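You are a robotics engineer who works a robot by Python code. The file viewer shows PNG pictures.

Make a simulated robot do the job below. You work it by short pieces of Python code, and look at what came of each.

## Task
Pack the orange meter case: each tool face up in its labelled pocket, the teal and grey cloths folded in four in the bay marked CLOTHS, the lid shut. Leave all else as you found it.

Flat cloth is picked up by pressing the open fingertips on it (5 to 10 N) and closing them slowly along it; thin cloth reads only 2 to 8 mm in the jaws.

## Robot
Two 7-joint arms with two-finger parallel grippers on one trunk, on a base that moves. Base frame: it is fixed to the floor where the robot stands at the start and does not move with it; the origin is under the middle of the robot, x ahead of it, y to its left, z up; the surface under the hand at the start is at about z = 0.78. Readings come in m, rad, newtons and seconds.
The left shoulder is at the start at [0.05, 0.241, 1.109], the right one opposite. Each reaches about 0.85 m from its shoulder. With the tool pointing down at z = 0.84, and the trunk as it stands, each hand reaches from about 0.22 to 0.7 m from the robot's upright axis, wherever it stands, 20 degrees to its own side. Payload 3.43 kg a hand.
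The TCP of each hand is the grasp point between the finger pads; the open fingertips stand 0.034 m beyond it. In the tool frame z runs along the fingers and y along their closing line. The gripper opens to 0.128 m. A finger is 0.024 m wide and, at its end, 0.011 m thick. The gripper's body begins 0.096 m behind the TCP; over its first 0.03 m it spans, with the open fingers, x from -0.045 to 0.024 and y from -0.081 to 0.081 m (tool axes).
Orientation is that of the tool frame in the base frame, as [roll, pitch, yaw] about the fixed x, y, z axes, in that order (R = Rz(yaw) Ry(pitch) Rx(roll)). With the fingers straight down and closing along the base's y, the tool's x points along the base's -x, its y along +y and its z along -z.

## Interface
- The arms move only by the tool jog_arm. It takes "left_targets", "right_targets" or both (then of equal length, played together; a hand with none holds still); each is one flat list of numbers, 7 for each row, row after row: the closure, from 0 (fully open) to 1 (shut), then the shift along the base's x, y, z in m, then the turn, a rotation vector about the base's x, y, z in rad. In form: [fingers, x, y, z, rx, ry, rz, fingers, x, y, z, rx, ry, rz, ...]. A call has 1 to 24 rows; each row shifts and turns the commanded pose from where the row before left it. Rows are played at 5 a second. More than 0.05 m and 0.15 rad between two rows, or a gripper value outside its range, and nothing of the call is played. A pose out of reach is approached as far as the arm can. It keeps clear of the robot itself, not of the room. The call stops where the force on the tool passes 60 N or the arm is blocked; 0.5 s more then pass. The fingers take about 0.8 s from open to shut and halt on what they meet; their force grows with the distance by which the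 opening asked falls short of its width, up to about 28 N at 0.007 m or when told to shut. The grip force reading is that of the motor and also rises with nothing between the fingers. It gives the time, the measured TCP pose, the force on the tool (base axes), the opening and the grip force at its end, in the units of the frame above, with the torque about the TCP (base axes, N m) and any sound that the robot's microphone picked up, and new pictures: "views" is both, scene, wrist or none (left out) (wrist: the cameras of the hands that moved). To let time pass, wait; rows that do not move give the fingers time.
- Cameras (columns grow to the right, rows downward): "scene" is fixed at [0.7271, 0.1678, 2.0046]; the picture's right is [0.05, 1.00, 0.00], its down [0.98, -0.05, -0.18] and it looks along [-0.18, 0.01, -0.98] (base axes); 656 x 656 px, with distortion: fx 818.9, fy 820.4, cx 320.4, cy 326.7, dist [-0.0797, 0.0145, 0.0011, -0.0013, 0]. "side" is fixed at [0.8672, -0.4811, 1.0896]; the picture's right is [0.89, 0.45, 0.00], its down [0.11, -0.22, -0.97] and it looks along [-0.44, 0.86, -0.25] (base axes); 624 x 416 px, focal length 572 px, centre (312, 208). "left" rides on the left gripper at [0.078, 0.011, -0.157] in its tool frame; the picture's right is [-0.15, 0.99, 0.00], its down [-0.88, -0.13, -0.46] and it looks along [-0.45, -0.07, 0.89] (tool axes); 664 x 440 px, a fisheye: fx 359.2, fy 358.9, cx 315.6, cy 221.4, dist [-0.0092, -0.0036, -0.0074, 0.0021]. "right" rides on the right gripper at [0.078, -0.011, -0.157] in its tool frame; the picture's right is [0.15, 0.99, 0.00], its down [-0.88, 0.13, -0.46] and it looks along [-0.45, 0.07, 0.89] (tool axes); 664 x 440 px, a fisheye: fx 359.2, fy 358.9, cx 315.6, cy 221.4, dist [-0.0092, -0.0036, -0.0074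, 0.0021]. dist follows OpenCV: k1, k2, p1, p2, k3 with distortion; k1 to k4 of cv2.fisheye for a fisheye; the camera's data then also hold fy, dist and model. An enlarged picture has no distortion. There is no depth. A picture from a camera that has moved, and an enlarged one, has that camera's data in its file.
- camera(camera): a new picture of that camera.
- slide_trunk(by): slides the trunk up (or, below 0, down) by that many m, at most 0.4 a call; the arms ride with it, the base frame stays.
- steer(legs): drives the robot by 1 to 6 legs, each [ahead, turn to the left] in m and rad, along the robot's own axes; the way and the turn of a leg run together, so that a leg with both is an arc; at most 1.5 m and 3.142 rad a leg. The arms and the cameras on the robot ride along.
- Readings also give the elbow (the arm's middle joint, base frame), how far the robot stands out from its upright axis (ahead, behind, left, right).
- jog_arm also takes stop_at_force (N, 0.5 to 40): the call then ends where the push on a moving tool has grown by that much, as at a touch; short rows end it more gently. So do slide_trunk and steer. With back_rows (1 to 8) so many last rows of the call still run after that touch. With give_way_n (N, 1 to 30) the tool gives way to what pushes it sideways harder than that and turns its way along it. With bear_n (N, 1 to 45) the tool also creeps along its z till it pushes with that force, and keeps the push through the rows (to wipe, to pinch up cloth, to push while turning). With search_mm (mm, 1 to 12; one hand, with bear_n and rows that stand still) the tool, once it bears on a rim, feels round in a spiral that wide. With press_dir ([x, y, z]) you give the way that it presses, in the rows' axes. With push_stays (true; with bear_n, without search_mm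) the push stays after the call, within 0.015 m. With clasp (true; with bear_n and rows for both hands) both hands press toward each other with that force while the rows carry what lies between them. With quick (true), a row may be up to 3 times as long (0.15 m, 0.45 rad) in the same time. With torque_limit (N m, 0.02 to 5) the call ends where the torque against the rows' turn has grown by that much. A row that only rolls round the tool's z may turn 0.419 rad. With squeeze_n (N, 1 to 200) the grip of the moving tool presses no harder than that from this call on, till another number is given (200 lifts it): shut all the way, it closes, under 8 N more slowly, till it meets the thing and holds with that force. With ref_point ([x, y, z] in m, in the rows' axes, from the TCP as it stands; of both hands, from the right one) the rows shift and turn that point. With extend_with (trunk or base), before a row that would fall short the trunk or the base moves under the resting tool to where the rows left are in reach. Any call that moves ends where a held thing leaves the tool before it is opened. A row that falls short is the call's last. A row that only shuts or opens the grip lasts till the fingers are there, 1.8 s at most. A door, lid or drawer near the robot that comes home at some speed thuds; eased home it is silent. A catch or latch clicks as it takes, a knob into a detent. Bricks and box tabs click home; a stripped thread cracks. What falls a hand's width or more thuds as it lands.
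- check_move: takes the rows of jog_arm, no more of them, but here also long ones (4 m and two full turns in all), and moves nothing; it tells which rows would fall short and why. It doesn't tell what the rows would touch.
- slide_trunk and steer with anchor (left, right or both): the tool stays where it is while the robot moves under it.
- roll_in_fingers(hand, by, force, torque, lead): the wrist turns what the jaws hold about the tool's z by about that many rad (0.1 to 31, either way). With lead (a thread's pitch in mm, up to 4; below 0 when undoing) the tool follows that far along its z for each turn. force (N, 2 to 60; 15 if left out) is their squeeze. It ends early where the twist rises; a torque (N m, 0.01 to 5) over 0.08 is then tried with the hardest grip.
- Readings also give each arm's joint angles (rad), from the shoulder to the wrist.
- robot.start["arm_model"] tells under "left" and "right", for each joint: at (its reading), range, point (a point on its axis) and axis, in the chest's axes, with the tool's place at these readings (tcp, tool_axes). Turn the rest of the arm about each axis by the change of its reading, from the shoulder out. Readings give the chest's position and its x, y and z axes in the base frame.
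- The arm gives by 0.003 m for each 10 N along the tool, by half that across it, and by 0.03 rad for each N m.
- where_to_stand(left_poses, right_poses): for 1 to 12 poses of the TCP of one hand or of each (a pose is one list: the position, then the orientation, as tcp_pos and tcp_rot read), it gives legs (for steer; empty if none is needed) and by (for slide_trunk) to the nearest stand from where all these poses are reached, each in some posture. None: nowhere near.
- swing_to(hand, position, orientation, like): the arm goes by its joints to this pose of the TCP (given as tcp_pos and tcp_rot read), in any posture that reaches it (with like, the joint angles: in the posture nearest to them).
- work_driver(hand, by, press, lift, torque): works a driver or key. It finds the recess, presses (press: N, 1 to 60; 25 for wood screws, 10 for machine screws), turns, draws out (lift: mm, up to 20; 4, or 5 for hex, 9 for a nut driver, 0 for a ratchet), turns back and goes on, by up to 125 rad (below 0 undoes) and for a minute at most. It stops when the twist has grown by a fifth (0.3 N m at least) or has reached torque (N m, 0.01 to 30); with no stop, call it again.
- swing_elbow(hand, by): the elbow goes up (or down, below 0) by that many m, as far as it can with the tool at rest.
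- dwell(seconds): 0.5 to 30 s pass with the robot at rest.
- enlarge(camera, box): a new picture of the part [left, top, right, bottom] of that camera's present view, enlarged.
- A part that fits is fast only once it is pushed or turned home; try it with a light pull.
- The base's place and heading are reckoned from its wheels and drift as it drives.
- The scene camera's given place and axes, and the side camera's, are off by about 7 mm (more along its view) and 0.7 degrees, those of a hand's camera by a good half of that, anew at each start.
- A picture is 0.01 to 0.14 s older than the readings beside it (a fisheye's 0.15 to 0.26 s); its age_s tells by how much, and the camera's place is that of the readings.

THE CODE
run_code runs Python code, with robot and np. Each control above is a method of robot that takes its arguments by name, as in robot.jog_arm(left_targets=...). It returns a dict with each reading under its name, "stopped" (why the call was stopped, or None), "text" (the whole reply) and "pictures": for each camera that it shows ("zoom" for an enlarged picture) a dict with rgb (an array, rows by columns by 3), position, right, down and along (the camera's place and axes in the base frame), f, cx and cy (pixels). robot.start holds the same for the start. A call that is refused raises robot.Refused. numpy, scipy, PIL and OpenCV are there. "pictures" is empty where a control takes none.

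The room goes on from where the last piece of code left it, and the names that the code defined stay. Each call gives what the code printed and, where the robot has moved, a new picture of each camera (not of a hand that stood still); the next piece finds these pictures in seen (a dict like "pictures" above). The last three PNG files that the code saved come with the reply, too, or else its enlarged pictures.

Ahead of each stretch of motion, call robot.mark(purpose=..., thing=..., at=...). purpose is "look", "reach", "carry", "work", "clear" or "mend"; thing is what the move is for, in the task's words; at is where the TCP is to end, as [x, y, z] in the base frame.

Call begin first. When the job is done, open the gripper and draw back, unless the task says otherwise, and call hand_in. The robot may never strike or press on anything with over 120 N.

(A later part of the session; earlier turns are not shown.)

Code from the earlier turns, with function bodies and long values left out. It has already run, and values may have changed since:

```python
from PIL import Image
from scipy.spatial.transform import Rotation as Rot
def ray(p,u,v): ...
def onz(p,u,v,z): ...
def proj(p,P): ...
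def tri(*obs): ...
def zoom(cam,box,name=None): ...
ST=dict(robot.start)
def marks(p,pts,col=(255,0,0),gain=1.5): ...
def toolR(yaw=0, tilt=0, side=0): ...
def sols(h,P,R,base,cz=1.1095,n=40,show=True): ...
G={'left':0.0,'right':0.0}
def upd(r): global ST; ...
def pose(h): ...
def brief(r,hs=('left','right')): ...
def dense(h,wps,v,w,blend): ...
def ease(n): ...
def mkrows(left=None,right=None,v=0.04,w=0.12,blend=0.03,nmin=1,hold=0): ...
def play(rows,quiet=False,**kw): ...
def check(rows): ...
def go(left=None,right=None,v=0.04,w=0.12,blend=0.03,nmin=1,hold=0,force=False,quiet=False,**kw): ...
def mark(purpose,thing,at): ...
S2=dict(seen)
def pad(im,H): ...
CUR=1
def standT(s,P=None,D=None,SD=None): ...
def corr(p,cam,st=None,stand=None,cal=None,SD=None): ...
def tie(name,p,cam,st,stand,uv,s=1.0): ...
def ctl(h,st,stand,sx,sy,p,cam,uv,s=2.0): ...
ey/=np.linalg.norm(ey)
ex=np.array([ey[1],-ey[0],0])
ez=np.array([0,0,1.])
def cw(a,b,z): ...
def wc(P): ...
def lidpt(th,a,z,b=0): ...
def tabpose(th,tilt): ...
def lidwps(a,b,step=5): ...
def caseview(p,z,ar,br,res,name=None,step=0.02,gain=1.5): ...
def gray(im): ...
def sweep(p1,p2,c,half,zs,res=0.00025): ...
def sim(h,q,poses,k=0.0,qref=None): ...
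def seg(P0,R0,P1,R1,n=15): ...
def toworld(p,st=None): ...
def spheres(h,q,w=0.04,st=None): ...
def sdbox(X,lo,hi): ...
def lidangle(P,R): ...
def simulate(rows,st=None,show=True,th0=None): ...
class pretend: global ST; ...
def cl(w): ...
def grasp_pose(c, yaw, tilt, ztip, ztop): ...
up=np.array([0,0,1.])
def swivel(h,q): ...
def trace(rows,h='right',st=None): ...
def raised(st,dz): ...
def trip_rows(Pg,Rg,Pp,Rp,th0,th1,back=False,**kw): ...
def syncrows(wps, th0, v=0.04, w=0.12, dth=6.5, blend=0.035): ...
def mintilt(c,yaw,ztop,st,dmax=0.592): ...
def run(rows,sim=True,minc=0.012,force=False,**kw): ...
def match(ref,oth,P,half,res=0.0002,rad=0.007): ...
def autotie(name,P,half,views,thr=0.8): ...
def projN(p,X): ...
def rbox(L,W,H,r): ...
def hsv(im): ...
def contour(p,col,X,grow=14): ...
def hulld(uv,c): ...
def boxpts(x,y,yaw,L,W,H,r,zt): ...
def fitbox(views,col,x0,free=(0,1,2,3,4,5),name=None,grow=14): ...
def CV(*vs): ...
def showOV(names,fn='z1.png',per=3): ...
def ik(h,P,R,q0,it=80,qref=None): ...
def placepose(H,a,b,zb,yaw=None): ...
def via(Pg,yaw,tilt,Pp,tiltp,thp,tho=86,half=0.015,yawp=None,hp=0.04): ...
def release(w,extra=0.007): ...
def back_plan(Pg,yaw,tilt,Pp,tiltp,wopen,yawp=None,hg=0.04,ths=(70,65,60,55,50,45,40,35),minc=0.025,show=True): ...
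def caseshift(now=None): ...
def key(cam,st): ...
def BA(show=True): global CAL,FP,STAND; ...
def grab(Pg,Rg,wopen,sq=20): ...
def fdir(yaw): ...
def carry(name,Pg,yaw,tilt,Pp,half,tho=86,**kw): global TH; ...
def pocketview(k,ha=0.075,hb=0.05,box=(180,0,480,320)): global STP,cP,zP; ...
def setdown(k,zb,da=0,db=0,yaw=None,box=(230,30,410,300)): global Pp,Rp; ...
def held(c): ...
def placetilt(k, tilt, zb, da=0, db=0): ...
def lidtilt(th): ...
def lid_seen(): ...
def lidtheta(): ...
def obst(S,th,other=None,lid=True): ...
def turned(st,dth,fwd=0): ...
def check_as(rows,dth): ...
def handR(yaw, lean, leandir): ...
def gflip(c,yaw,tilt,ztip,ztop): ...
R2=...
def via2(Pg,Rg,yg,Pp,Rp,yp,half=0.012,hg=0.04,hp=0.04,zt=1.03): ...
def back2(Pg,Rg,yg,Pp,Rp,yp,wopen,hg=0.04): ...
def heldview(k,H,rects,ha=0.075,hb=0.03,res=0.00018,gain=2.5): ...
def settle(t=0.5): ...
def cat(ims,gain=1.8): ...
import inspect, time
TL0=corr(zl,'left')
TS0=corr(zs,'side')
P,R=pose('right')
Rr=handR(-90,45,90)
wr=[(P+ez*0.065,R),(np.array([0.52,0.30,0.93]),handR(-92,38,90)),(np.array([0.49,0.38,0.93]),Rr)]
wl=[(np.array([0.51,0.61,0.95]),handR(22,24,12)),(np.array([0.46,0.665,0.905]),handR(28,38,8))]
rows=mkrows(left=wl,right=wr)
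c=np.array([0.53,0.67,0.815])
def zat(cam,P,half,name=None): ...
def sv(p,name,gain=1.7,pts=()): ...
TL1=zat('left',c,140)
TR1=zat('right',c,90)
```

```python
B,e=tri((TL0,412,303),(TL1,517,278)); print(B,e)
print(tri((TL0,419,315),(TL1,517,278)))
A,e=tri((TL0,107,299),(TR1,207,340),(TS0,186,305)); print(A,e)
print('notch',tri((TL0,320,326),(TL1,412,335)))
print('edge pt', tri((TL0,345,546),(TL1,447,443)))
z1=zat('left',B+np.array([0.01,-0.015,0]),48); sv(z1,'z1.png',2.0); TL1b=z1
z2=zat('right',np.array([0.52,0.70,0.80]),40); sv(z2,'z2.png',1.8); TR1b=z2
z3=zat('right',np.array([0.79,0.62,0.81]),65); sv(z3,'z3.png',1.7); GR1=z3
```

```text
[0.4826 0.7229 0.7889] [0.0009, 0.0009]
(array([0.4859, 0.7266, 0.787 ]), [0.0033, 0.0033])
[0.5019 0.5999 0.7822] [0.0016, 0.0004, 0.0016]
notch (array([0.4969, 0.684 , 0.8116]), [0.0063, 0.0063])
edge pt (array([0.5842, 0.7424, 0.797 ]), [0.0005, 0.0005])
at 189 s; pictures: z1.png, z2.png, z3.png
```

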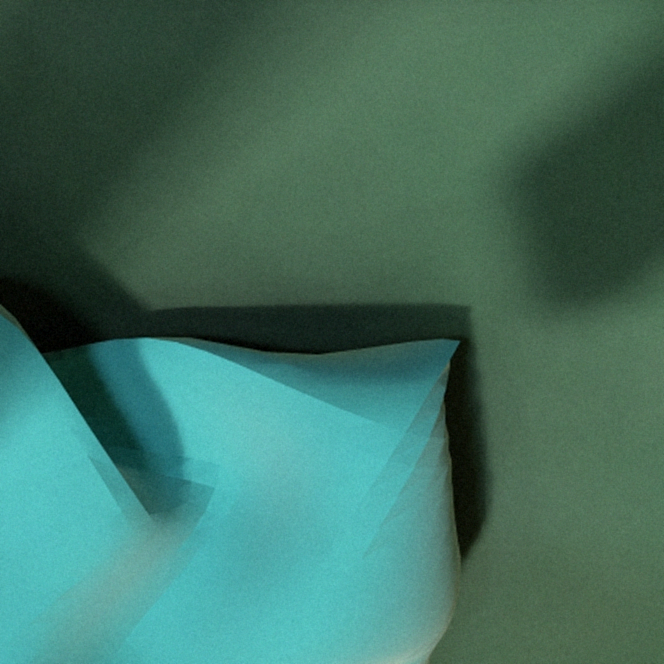

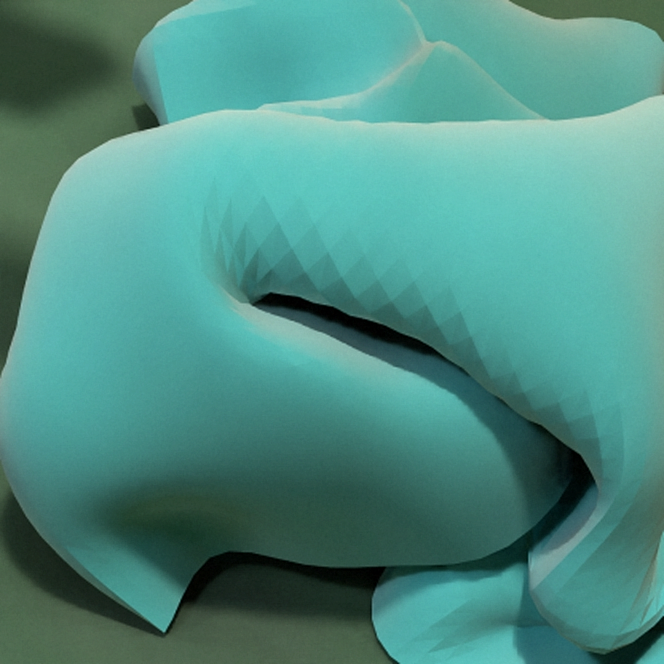

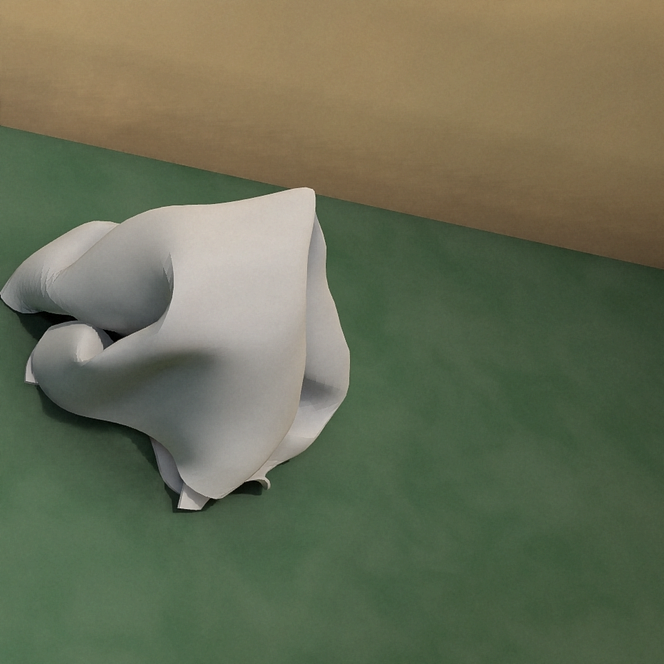

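```python
for uv,z in(((460,340),.789),((320,353),.783),((160,337),.788),((50,353),.788),((460,580),.79),((445,450),.79)): print(uv,onz(TL1b,*uv,z).round(4))
print(CUR, SD if 'SD' in globals() else None)
Rg=toolR(97,0)
cB=np.array([B[0]+0.017,B[1]-0.015,0])
wl=[(np.array([0.485,0.695,0.905]),handR(70,14,8),cl(0.05)),(cB+ez*0.875,Rg,cl(0.046))]
rows=mkrows(left=wl); st,w=simulate(rows); trace(rows,'left'); print(check(rows))
```

```text
(460, 340) [0.4819 0.7217 0.789 ]
(320, 353) [0.4962 0.7101 0.783 ]
(160, 337) [0.4971 0.6889 0.788 ]
(50, 353) [0.5052 0.6773 0.788 ]
(460, 580) [0.5205 0.744  0.79  ]
(445, 450) [0.4984 0.7291 0.79  ]
1 None
rows 13 ikerr 0.0 margin {'left': np.float64(0.41)} {} elbowR [ 0.642 -0.04   1.159] elbowL [0.206 0.651 1.108]
0 [0.46 0.67 0.91] [ 1.53  1.71 -1.58  2.07 -1.69  0.89 -2.59] 2 [0.02 0.62 1.11]
2 [0.47 0.68 0.91] [ 1.54  1.62 -1.54  2.   -1.69  1.06 -2.37] 0 [0.05 0.63 1.11]
4 [0.48 0.68 0.91] [ 1.56  1.5  -1.52  1.88 -1.65  1.22 -2.18] -2 [0.09 0.64 1.11]
6 [0.48 0.69 0.9 ] [ 1.58  1.39 -1.51  1.73 -1.6   1.36 -2.03] -3 [0.12 0.65 1.11]
8 [0.49 0.7  0.9 ] [ 1.59  1.29 -1.53  1.6  -1.59  1.46 -1.85] -2 [0.15 0.65 1.11]
10 [0.5  0.7  0.88] [ 1.58  1.18 -1.55  1.46 -1.58  1.54 -1.67] -1 [0.19 0.65 1.11]
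12 [0.5  0.71 0.88] [ 1.57  1.11 -1.56  1.36 -1.57  1.58 -1.58] 0 [0.21 0.65 1.11]
every row is in reach
at 189 s; pictures: scene, side
```

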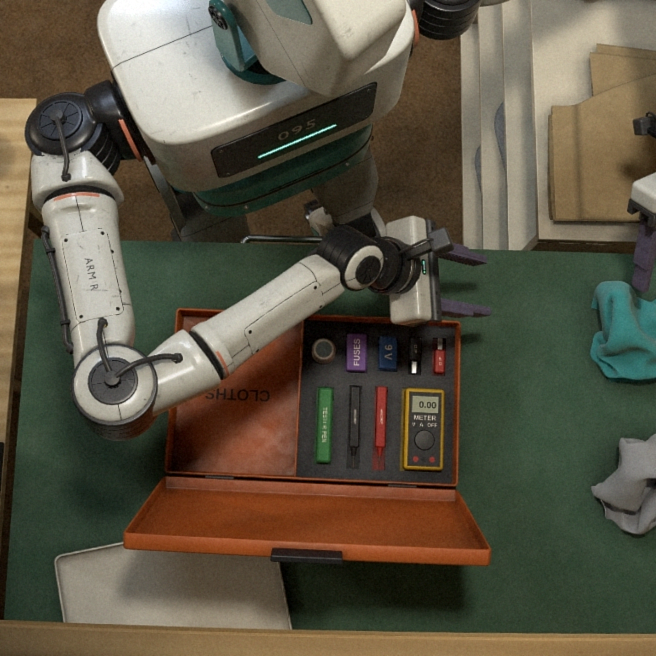

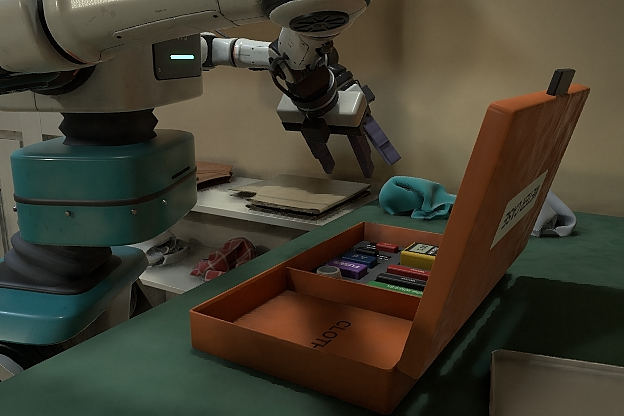

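```python
def unstand(P):  # true world -> robot's reckoned frame
    P=np.array(P,float); return P-(standT(CUR,P=P)-P)
print(unstand(B)-B)
Rg=toolR(105,0)
cB=unstand([0.503,0.714,0])
wl=[(np.array([0.487,0.698,0.905]),handR(72,14,8),cl(0.05)),(cB+ez*0.865,Rg,cl(0.046))]
rows=mkrows(left=wl,w=0.135)
mark('reach','teal cloth',cB+ez*0.815)
r=run(rows); settle()
TL2=zat('left',B+np.array([0.02,-0.01,0]),90); sv(TL2,'z1.png',2.0,[B])
```

```text
[0. 0. 0.]
rows 13 ikerr 0.0 margin {'left': np.float64(0.42)} {} elbowR [ 0.642 -0.04   1.159] elbowL [0.21  0.65  1.106]
t 192.0 stopped: None
  left [0.5026 0.7138 0.8652] z [-0.01 -0.   -1.  ] F [0.1, 0.1, 0.0] w 0.048 g 0.0 elbow [0.21, 0.65, 1.107] q [ 1.57  1.1  -1.59  1.34 -1.57  1.56 -1.45]
   ["left joints allow a turn about the tool's z of: [1.396, -4.363]"]
at 192 s; pictures: scene, left, side, z1.png
```

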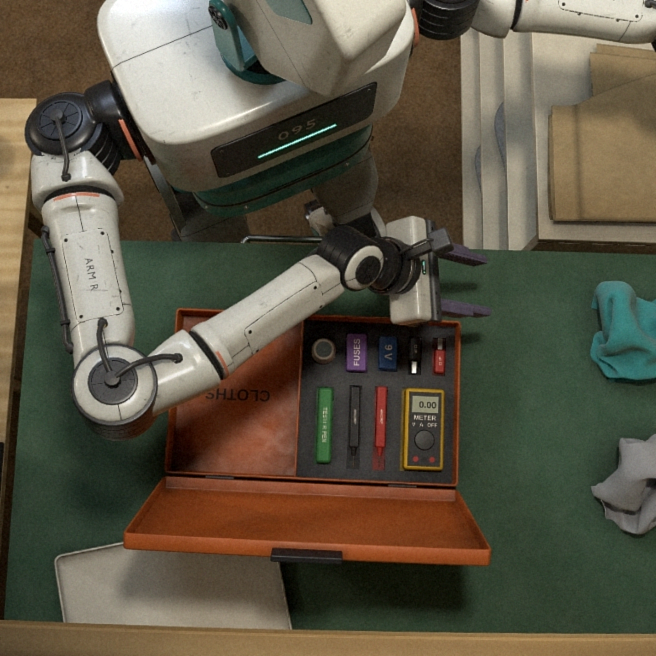

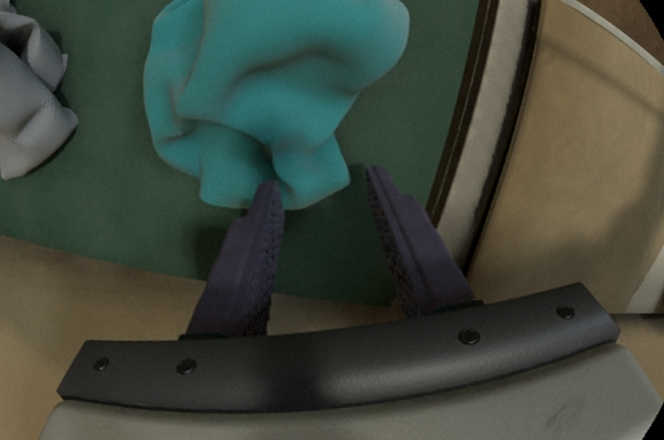

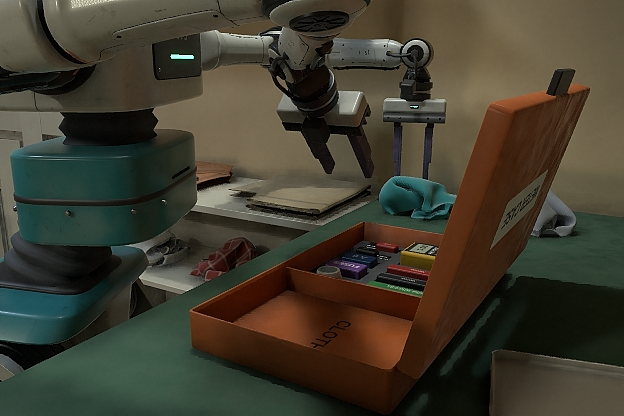

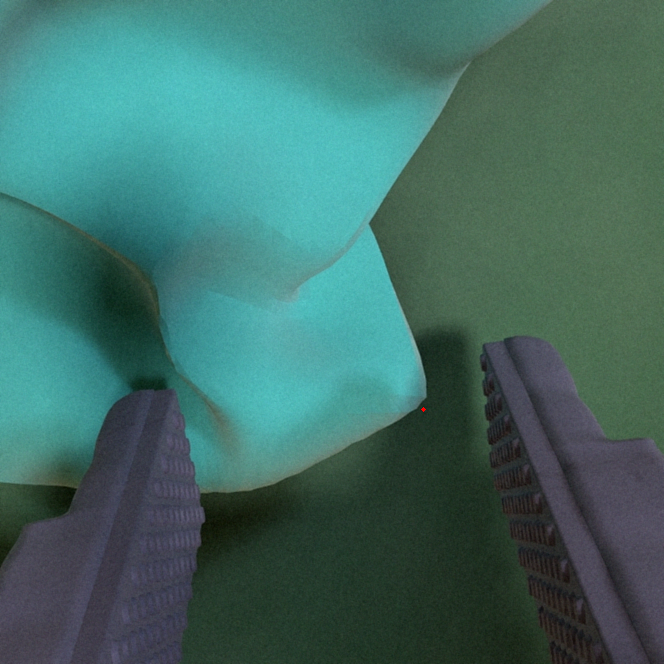

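```python
print(tri((TL1b,460,340),(TL2,425,400),(TL0,412,303)))
print(tri((TL1b,152,515),(TL2,295,295)))
print(tri((TL0,345,546),(TL1,447,443)))
for z in(0.783,0.79,0.80): print(z,onz(TL2,370,225,z).round(4),onz(TL2,400,305,z).round(4),onz(TL2,250,490,z).round(4))
P,R=pose('left')
pts=[np.array([P[0],P[1],0.782])+R[:,1]*s*0.024+R[:,0]*t*0.012 for s in(-1,1) for t in(-1,1)]
sv(TL2,'z1.png',2.0,pts); sv(TL1b,'z2.png',2.0,pts); sv(TL0,'z3.png',1.6,pts)
```

```text
(array([0.4824, 0.722 , 0.7893]), [0.0006, 0.001, 0.0015])
(array([0.5112, 0.6966, 0.8035]), [0.0018, 0.0018])
(array([0.5842, 0.7424, 0.797 ]), [0.0005, 0.0005])
0.783 [0.4976 0.689  0.783 ] [0.4896 0.7039 0.783 ] [0.5154 0.7474 0.783 ]
0.79 [0.4982 0.6874 0.79  ] [0.4904 0.702  0.79  ] [0.5154 0.7442 0.79  ]
0.8 [0.499  0.6852 0.8   ] [0.4915 0.6991 0.8   ] [0.5155 0.7395 0.8   ]
at 192 s; pictures: z1.png, z2.png, z3.png
```

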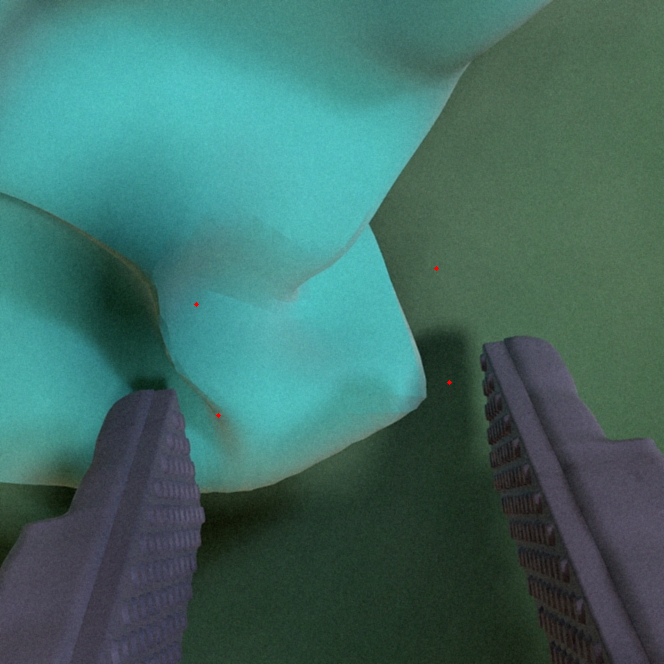

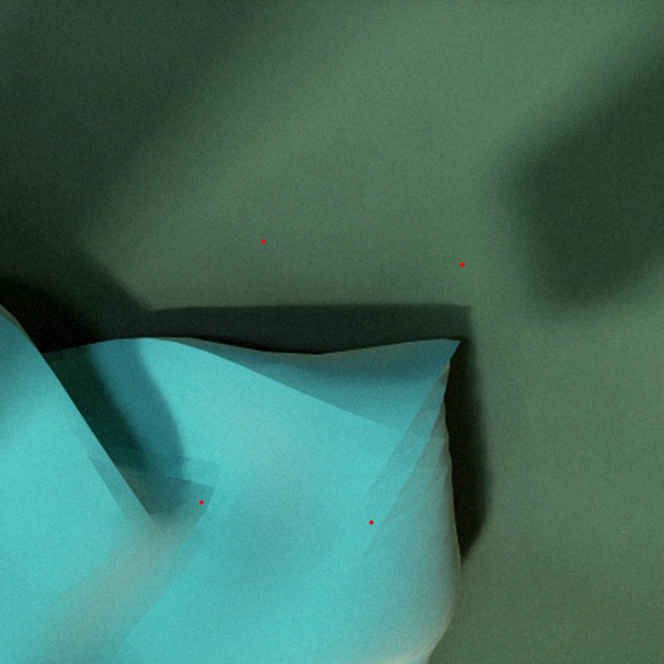

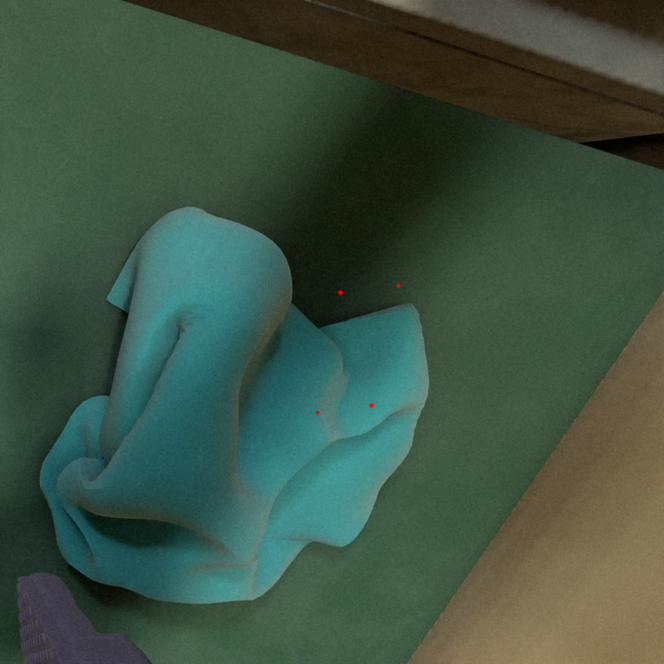

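```python
def pinch(hs,n=6,pre=3,f=6,post=1):
    hs=[hs] if isinstance(hs,str) else hs; rows={}
    for h in hs:
        g0=G[h]; rows[h]=np.array([[g0]+[0]*6]*pre+[[g0+(1-g0)*(i+1)/n]+[0]*6 for i in range(n)]+[[1]+[0]*6]*post,float)
    return play(rows,bear_n=f)
cB=np.array([0.5008,0.7175,0])
go(left=[(cB+ez*0.819,Rg,cl(0.046))],v=0.025,squeeze_n=200)
r=pinch('left'); print(r['text'])
TL3=zat('left',pose('left')[0]-ez*0.02,80); sv(TL3,'z1.png',2.0)
```

```text
t 193.2 stopped: None
  left [0.5007 0.7173 0.8191] z [ 0. -0. -1.] F [-0.2, -0.5, 3.5] w 0.048 g 0.0 elbow [0.209, 0.65, 1.092] q [ 1.48  1.1  -1.6   1.32 -1.58  1.44 -1.47]
   ["left joints allow a turn about the tool's z of: [1.396, -4.363]"]
t 196.5 stopped: None
  left [0.5008 0.7175 0.8171] z [ 0.01  0.   -1.  ] F [-0.8, 1.1, 5.9] w 0.0045 g 18.2 elbow [0.209, 0.65, 1.092] q [ 1.47  1.1  -1.6   1.32 -1.59  1.44 -1.46]
   ["left joints allow a turn about the tool's z of: [1.396, -4.363]"]
time_s: 196.5
left_tcp_pos: [0.5008, 0.7175, 0.8171]
left_tcp_rot: [-3.135, 0.0, -1.305]
left_force: [-0.8, 1.1, 5.9]
left_mean force: [0.13, 0.86, 4.6]
left_moment: [0.33, -0.25, -0.33]
left_width: 0.0045
left_grip_force: 18.2
left_joint angles: [1.47, 1.101, -1.602, 1.323, -1.587, 1.435, -1.464]
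left_elbow: [0.209, 0.65, 1.092]
right_tcp_pos: [0.4901, 0.3794, 0.9298]
right_tcp_rot: [-3.129, -0.791, 1.56]
right_force: [-0.5, -0.1, 0.7]
right_mean force: [-0.45, -0.35, 0.51]
right_moment: [-0.06, -0.14, 0.05]
right_width: 0.061
right_grip_force: 0.0
right_joint angles: [1.751, 0.232, -1.77, 2.056, -2.11, 0.759, 0.942]
right_elbow: [0.642, -0.04, 1.159]
left joints allow a turn about the tool's z of: [1.396, -4.363]
trunk travel left (down, up): [-0.28, 0.122]
robot x, y, heading: [0.2059, 0.0975, 0.383]
stands out: [0.57, 0.28, 0.57, 0.35]
chest position: [0.2063, 0.1005, 1.1084]
chest axes: [[0.9278, 0.3731, 0.0004], [-0.3731, 0.9278, 0.0003], [-0.0002, -0.0004, 1.0]]
at 197 s; pictures: scene, left, side, z1.png
```

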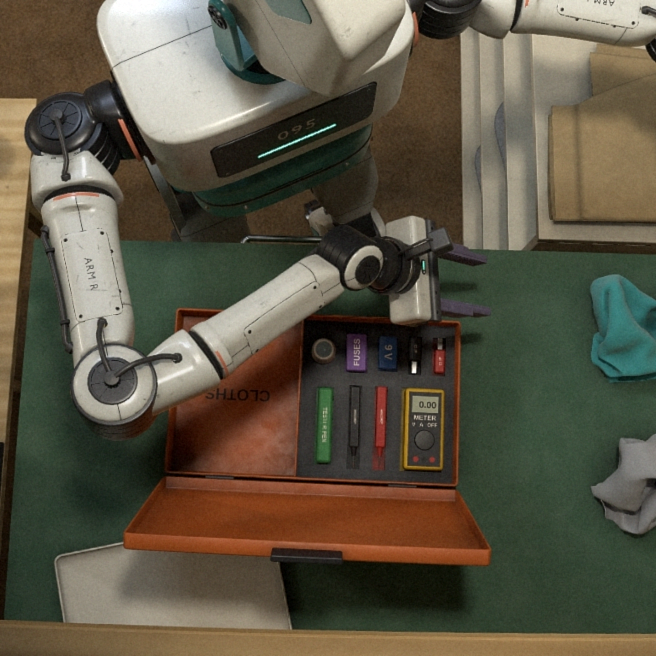

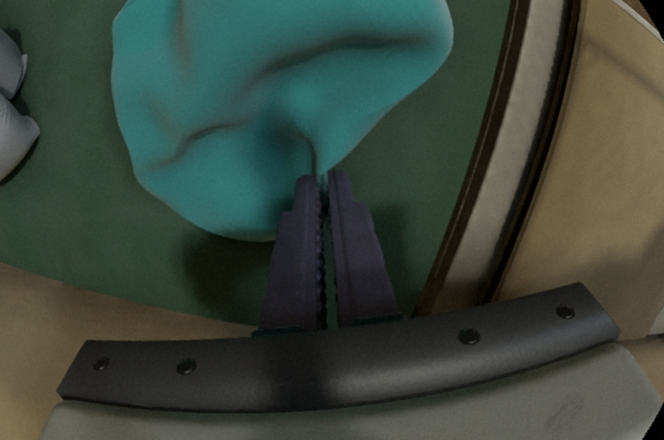

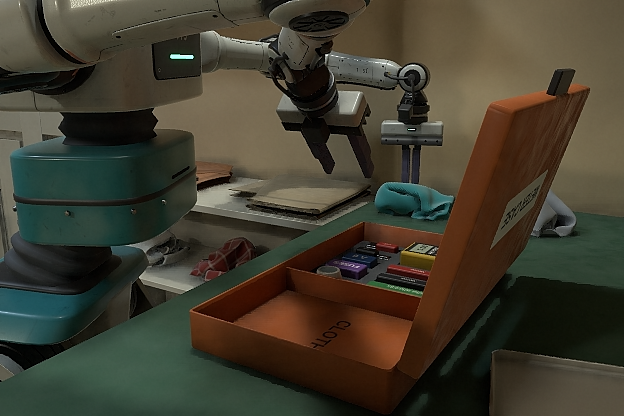

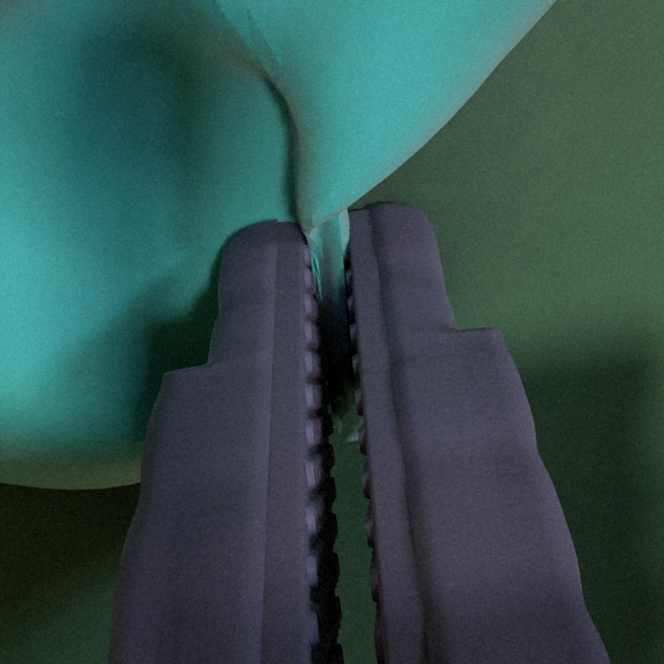

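```python
P,R=pose('left')
wl=[(P+np.array([0.003,-0.003,0.05]),R),(np.array([0.55,0.675,1.0]),handR(100,28,55)),(np.array([0.58,0.64,1.10]),handR(95,48,55))]
wr=[(np.array([0.52,0.385,0.92]),handR(-90,68,90))]
rows=mkrows(left=wl,right=wr,v=0.03); st,w=simulate(rows); trace(rows,'left'); trace(rows,'right'); print(check(rows))
```

```text
rows 12 ikerr 0.0 margin {'left': np.float64(0.31), 'right': np.float64(0.27)} {'Llshelf': (0.024, 'wrist', 10, 105)} elbowR [ 0.6   -0.111  0.934] elbowL [0.224 0.638 1.182]
0 [0.5  0.72 0.83] [ 1.5   1.1  -1.59  1.31 -1.58  1.47 -1.47] 3 [0.21 0.65 1.1 ]
2 [0.51 0.71 0.88] [ 1.59  1.12 -1.57  1.4  -1.61  1.55 -1.41] -1 [0.2  0.65 1.11]
4 [0.53 0.69 0.94] [ 1.69  1.14 -1.55  1.6  -1.74  1.57 -1.28] -3 [0.2  0.65 1.13]
6 [0.55 0.68 0.99] [ 1.77  1.13 -1.52  1.75 -1.87  1.6  -1.19] -5 [0.2  0.65 1.14]
8 [0.56 0.66 1.04] [ 1.85  1.08 -1.51  1.85 -1.99  1.66 -1.13] -5 [0.21 0.65 1.15]
10 [0.58 0.64 1.09] [ 1.95  1.02 -1.56  1.9  -2.08  1.69 -1.09] -3 [0.22 0.64 1.17]
11 [0.58 0.64 1.1 ] [ 1.98  1.   -1.59  1.91 -2.09  1.69 -1.08] -1 [0.22 0.64 1.18]
0 [0.49 0.38 0.93] [ 1.74  0.24 -1.77  2.05 -2.14  0.75  0.95] 13 [ 0.64 -0.04  1.15]
2 [0.5  0.38 0.93] [ 1.68  0.28 -1.77  2.07 -2.27  0.72  0.99] 10 [ 0.65 -0.05  1.14]
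4 [0.5  0.38 0.93] [ 1.59  0.32 -1.75  2.09 -2.41  0.7   1.01] 6 [ 0.65 -0.07  1.11]
6 [0.51 0.38 0.92] [ 1.44  0.37 -1.67  2.1  -2.52  0.71  0.94] -2 [ 0.65 -0.08  1.07]
8 [0.51 0.38 0.92] [ 1.22  0.41 -1.52  2.1  -2.57  0.72  0.78] -13 [ 0.64 -0.1   1.01]
10 [0.52 0.38 0.92] [ 1.    0.41 -1.35  2.09 -2.59  0.73  0.58] -25 [ 0.61 -0.11  0.95]
11 [0.52 0.38 0.92] [ 0.91  0.4  -1.28  2.09 -2.57  0.74  0.48] -30 [ 0.6  -0.11  0.93]
every row is in reach
at 197 s; pictures: scene, side
```

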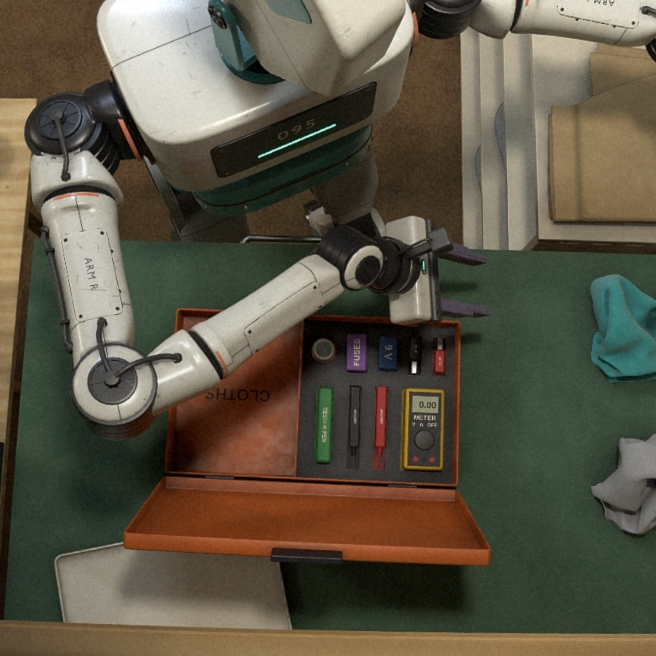

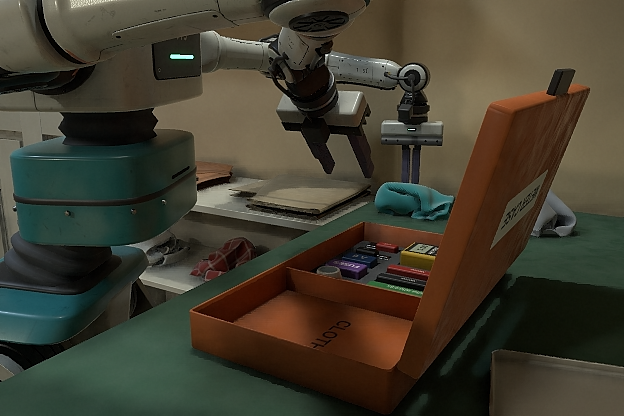

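```python
wl=[(P+np.array([0.003,-0.003,0.05]),R),(np.array([0.535,0.665,1.0]),handR(100,30,55)),(np.array([0.55,0.615,1.09]),handR(95,50,58))]
rows=mkrows(left=wl,v=0.03)
mark('work','teal cloth',wl[-1][0])
r=run(rows); settle(1.0)
c=np.array([0.55,0.62,0.93])
S1=zat('side',c,80); C1=zat('scene',c,70); R1=zat('right',np.array([0.55,0.62,0.88]),130)
sv(S1,'z1.png',2.0); sv(C1,'z2.png',1.5); sv(R1,'z3.png',1.7)
```

```text
rows 12 ikerr 0.0 margin {'left': np.float64(0.25)} {'Llshelf': (0.048, 'wrist', 9, 105)} elbowR [ 0.642 -0.04   1.159] elbowL [0.213 0.637 1.194]
t 199.3 stopped: None
  left [0.5495 0.6151 1.0883] z [ 0.41  0.65 -0.64] F [1.2, 1.0, -0.2] w 0.0045 g 17.9 elbow [0.224, 0.642, 1.168] q [ 1.9   1.02 -1.49  2.09 -2.14  1.84 -0.99]
   ["left joints allow a turn about the tool's z of: [2.094, -4.014]"]
at 201 s; pictures: scene, left, side, z1.png, z2.png, z3.png
```

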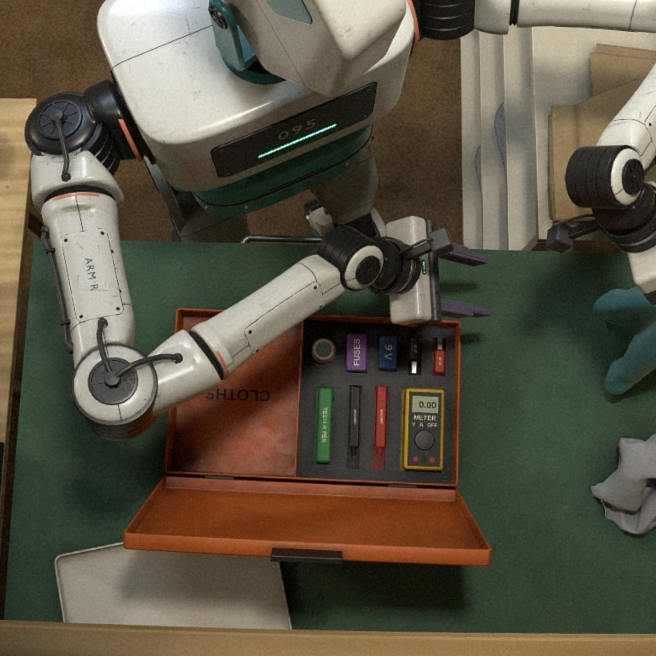

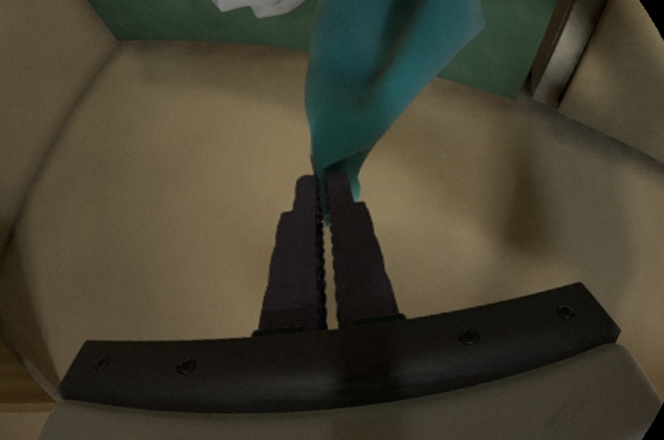

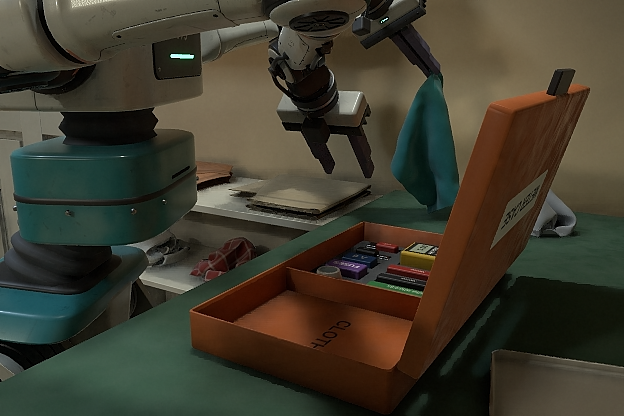

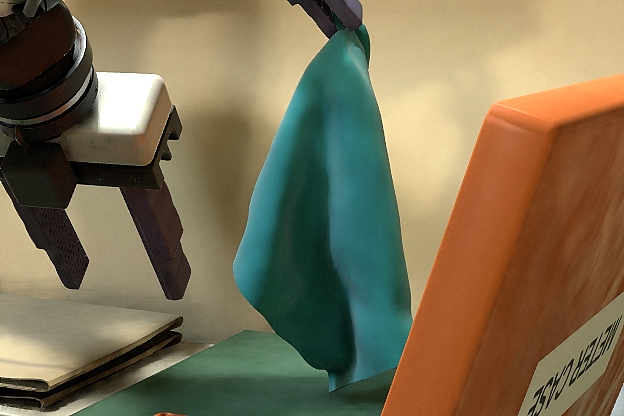

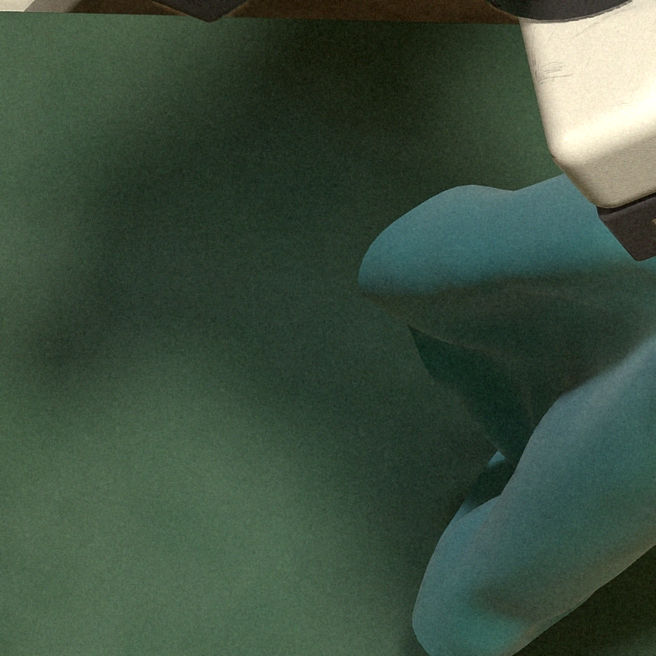

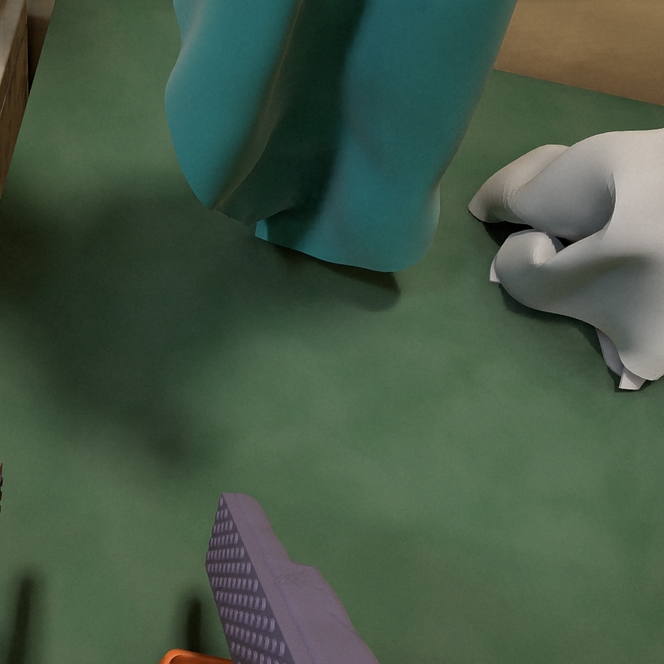

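```python
L1=corr(zoom('left',[280,0,520,240]),'left'); sv(L1,'z1.png',2.6)
S1b=zat('side',np.array([0.56,0.64,1.04]),28); sv(S1b,'z2.png',2.4)
try:
    L1b=corr(zoom('left',[100,0,664,20]),'left'); print(L1b['rgb'].shape,L1b['f'])
except Exception as e: print(e)
C1b=corr(zoom('scene',[636,200,656,440]),'scene'); print(C1b['rgb'].shape); sv(C1b,'z3.png',1.6)
print('bottom',tri((S1,330,391),(R1,256,236)))
print('left wing',tri((S1,243,292),(R1,212,210),(C1,359,290)))
print('right wing',tri((R1,392,272),(C1,415,635)))
```

```text
(664, 664, 3) 223.4
(656, 656, 3)
bottom (array([0.5642, 0.6447, 0.7824]), [0.0012, 0.0012])
left wing (array([0.5201, 0.5678, 0.8703]), [0.005, 0.0037, 0.0054])
right wing (array([0.6271, 0.5994, 0.8146]), [0.0009, 0.0009])
at 201 s; pictures: z1.png, z2.png, z3.png
```

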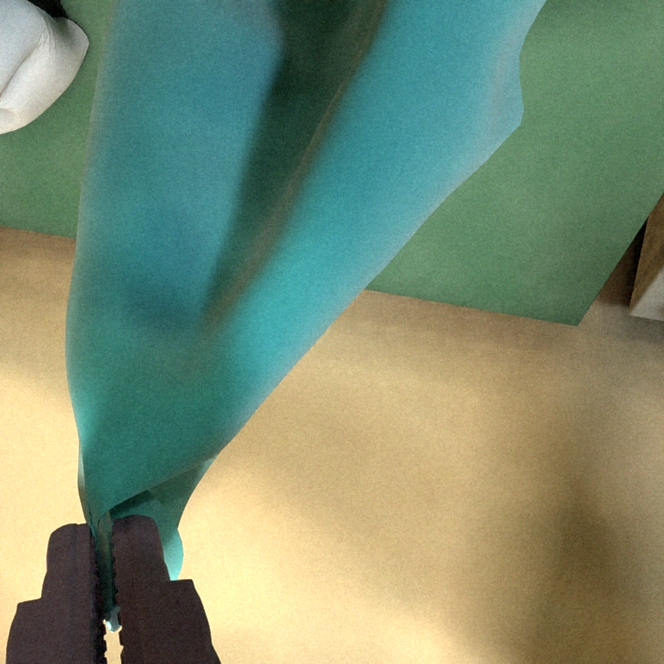

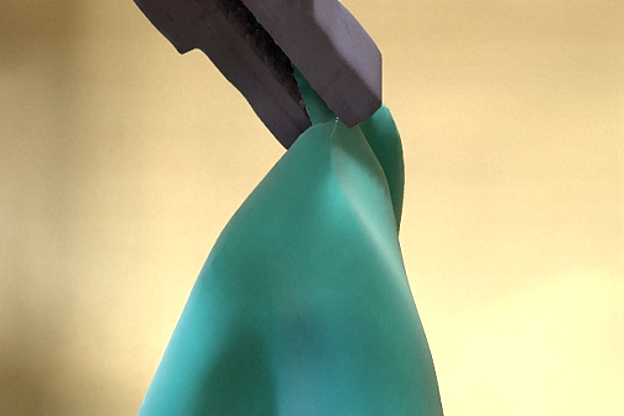

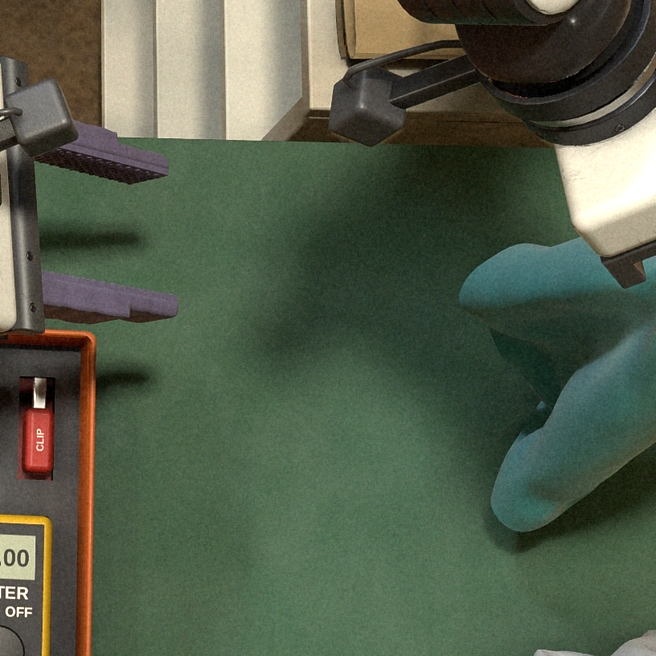

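```python
def epi(pa,uv,pb,d=(0.1,1.5),n=300):
    o,r=ray(pa,*uv); return [o+r*t for t in np.linspace(*d,n)]
def epiz(pa,uv,zs): return [onz(pa,*uv,z) for z in zs]
pts=epiz(L1,(522,122),np.arange(0.80,0.97,0.01))
for p in pts[::2]: print(p.round(3))
S1c=zat('side',np.array([0.52,0.6,0.88]),36); sv(S1c,'z1.png',2.6,pts)
R1c=corr(zoom('right',[260,0,420,20]),'right'); sv(R1c,'z2.png',2.0,pts)
sv(C1,'z3.png',1.6,pts)
```

```text
[0.489 0.705 0.8  ]
[0.489 0.69  0.82 ]
[0.49  0.676 0.84 ]
[0.491 0.661 0.86 ]
[0.491 0.646 0.88 ]
[0.492 0.632 0.9  ]
[0.492 0.617 0.92 ]
[0.493 0.602 0.94 ]
[0.493 0.588 0.96 ]
at 201 s; pictures: z1.png, z2.png, z3.png
```

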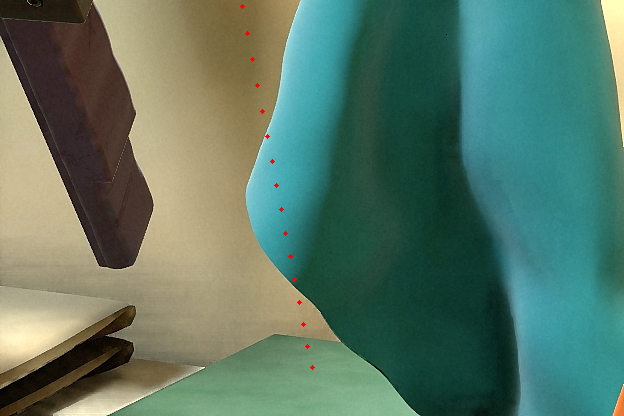

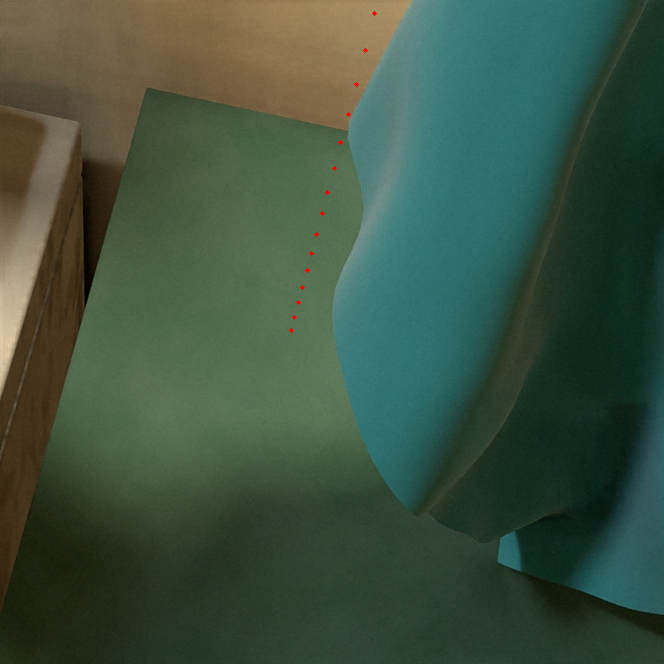

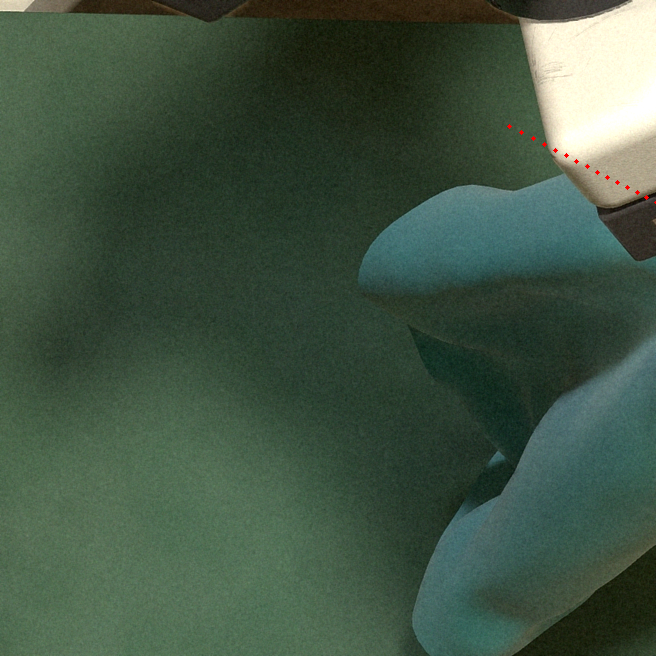

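```python
P,R=pose('left')
Rn=Rot.from_rotvec(-R[:,2]*np.radians(100)).as_matrix()@R
wl=[(np.array([0.535,0.59,1.115]),Rn)]
rows=mkrows(left=wl,w=0.2); print(np.linalg.norm(rows['left'][:,4:],axis=1).round(2)); st,w=simulate(rows); print(check(rows))
mark('work','teal cloth',wl[-1][0])
r=run(rows); settle(1.0)
c=np.array([0.55,0.61,0.95])
S2=zat('side',c,62); C2=zat('scene',c,70); R2=corr(zoom('right',[250,0,500,20]),'right')
sv(S2,'z1.png',2.2); sv(C2,'z2.png',1.5); sv(R2,'z3.png',1.9)
```

```text
[0.09 0.16 0.18 0.18 0.18 0.18 0.18 0.18 0.18 0.14 0.07]
rows 11 ikerr 0.0 margin {'left': np.float64(0.21)} {'Llshelf': (0.006, 'elbow', 10, 105)} elbowR [ 0.643 -0.04   1.16 ] elbowL [0.197 0.618 1.251]
every row is in reach
rows 11 ikerr 0.0 margin {'left': np.float64(0.21)} {'Llshelf': (0.006, 'elbow', 10, 105)} elbowR [ 0.643 -0.04   1.16 ] elbowL [0.197 0.618 1.251]
Traceback (most recent call last):
  File "code99", line 7, in <module>
    r=run(rows); settle(1.0)
  File "code29", line 19, in run
    if bad and not force: raise RuntimeError(('too near',bad))
                          ^^^^^^^^^^^^^^^^^^^^^^^^^^^^^^^^^^^^
RuntimeError: ('too near', {'Llshelf': (0.006, 'elbow', 10, 105)})
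at 201 s; pictures: scene, side
```

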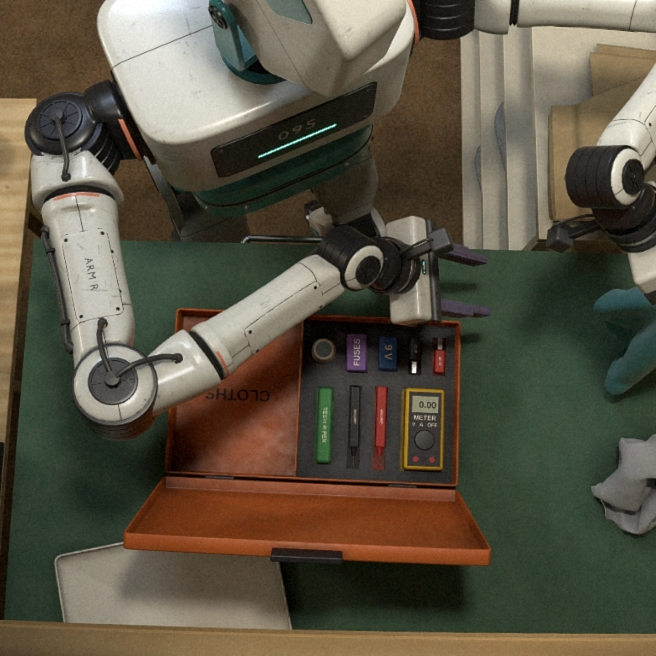

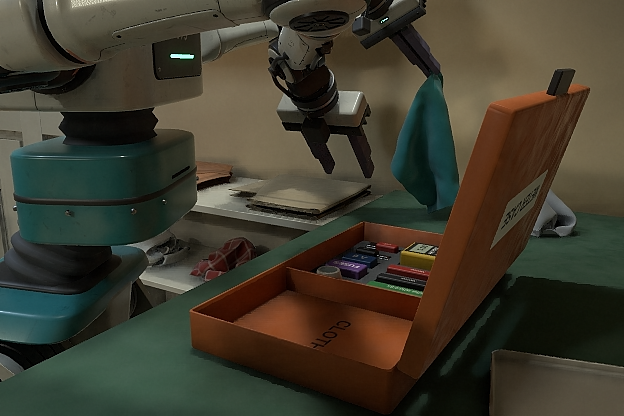

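```python
P,R=pose('left')
Rn=Rot.from_rotvec(-R[:,2]*np.radians(100)).as_matrix()@R
Rn=Rot.from_euler('z',-10,degrees=True).as_matrix()@Rot.from_rotvec(-R[:,2]*np.radians(108)).as_matrix()@R
wl=[(np.array([0.55,0.60,1.105]),Rn)]
rows=mkrows(left=wl,w=0.2); st,w=simulate(rows); trace(rows,'left')
if w['Llshelf'][0]>0.025:
    mark('work','teal cloth',wl[-1][0])
    r=run(rows); settle(1.0)
    c=np.array([0.55,0.61,0.95])
    S2=zat('side',c,62); C2=zat('scene',c,70); R2=corr(zoom('right',[250,0,500,20]),'right')
    sv(S2,'z1.png',2.2); sv(C2,'z2.png',1.5); sv(R2,'z3.png',1.9)
```

```text
rows 11 ikerr 0.0 margin {'left': np.float64(0.21)} {'Llshelf': (0.041, 'wrist', 7, 105)} elbowR [ 0.643 -0.04   1.16 ] elbowL [0.191 0.641 1.194]
0 [0.55 0.61 1.09] [ 1.98  1.03 -1.59  2.08 -2.1   1.79 -0.89] 0 [0.22 0.64 1.18]
2 [0.55 0.61 1.09] [ 2.08  1.04 -1.68  2.08 -2.04  1.74 -0.54] 3 [0.21 0.64 1.19]
4 [0.55 0.61 1.1 ] [ 2.14  1.05 -1.72  2.08 -2.    1.7  -0.17] 3 [0.2  0.64 1.2 ]
6 [0.55 0.61 1.1 ] [ 2.15  1.06 -1.72  2.1  -1.99  1.67  0.2 ] 3 [0.2  0.64 1.2 ]
8 [0.55 0.6  1.1 ] [ 2.15  1.08 -1.7   2.12 -2.    1.66  0.57] 2 [0.19 0.64 1.2 ]
10 [0.55 0.6  1.1 ] [ 2.14  1.09 -1.69  2.13 -2.01  1.65  0.78] 2 [0.19 0.64 1.19]
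rows 11 ikerr 0.0 margin {'left': np.float64(0.21)} {'Llshelf': (0.041, 'wrist', 7, 105)} elbowR [ 0.643 -0.04   1.16 ] elbowL [0.191 0.641 1.194]
Traceback (most recent call last):
  File "code100", line 9, in <module>
    r=run(rows); settle(1.0)
  File "code29", line 24, in run
    return play(rows,**kw)
  File "code10", line 47, in play
    r=upd(robot.jog_arm(**{h+'_targets':[float(x) for x in a[i:i+m].ravel()] for h,a in rows.items()},**kw))
          ~~~~~~~~~~~~~^^^^^^^^^^^^^^^^^^^^^^^^^^^^^^^^^^^^^^^^^^^^^^^^^^^^^^^^^^^^^^^^^^^^^^^^^^^^^^^^^^^^
Refused: row 2 steps farther than a row can; nothing moved
at 201 s; pictures: scene, side
```

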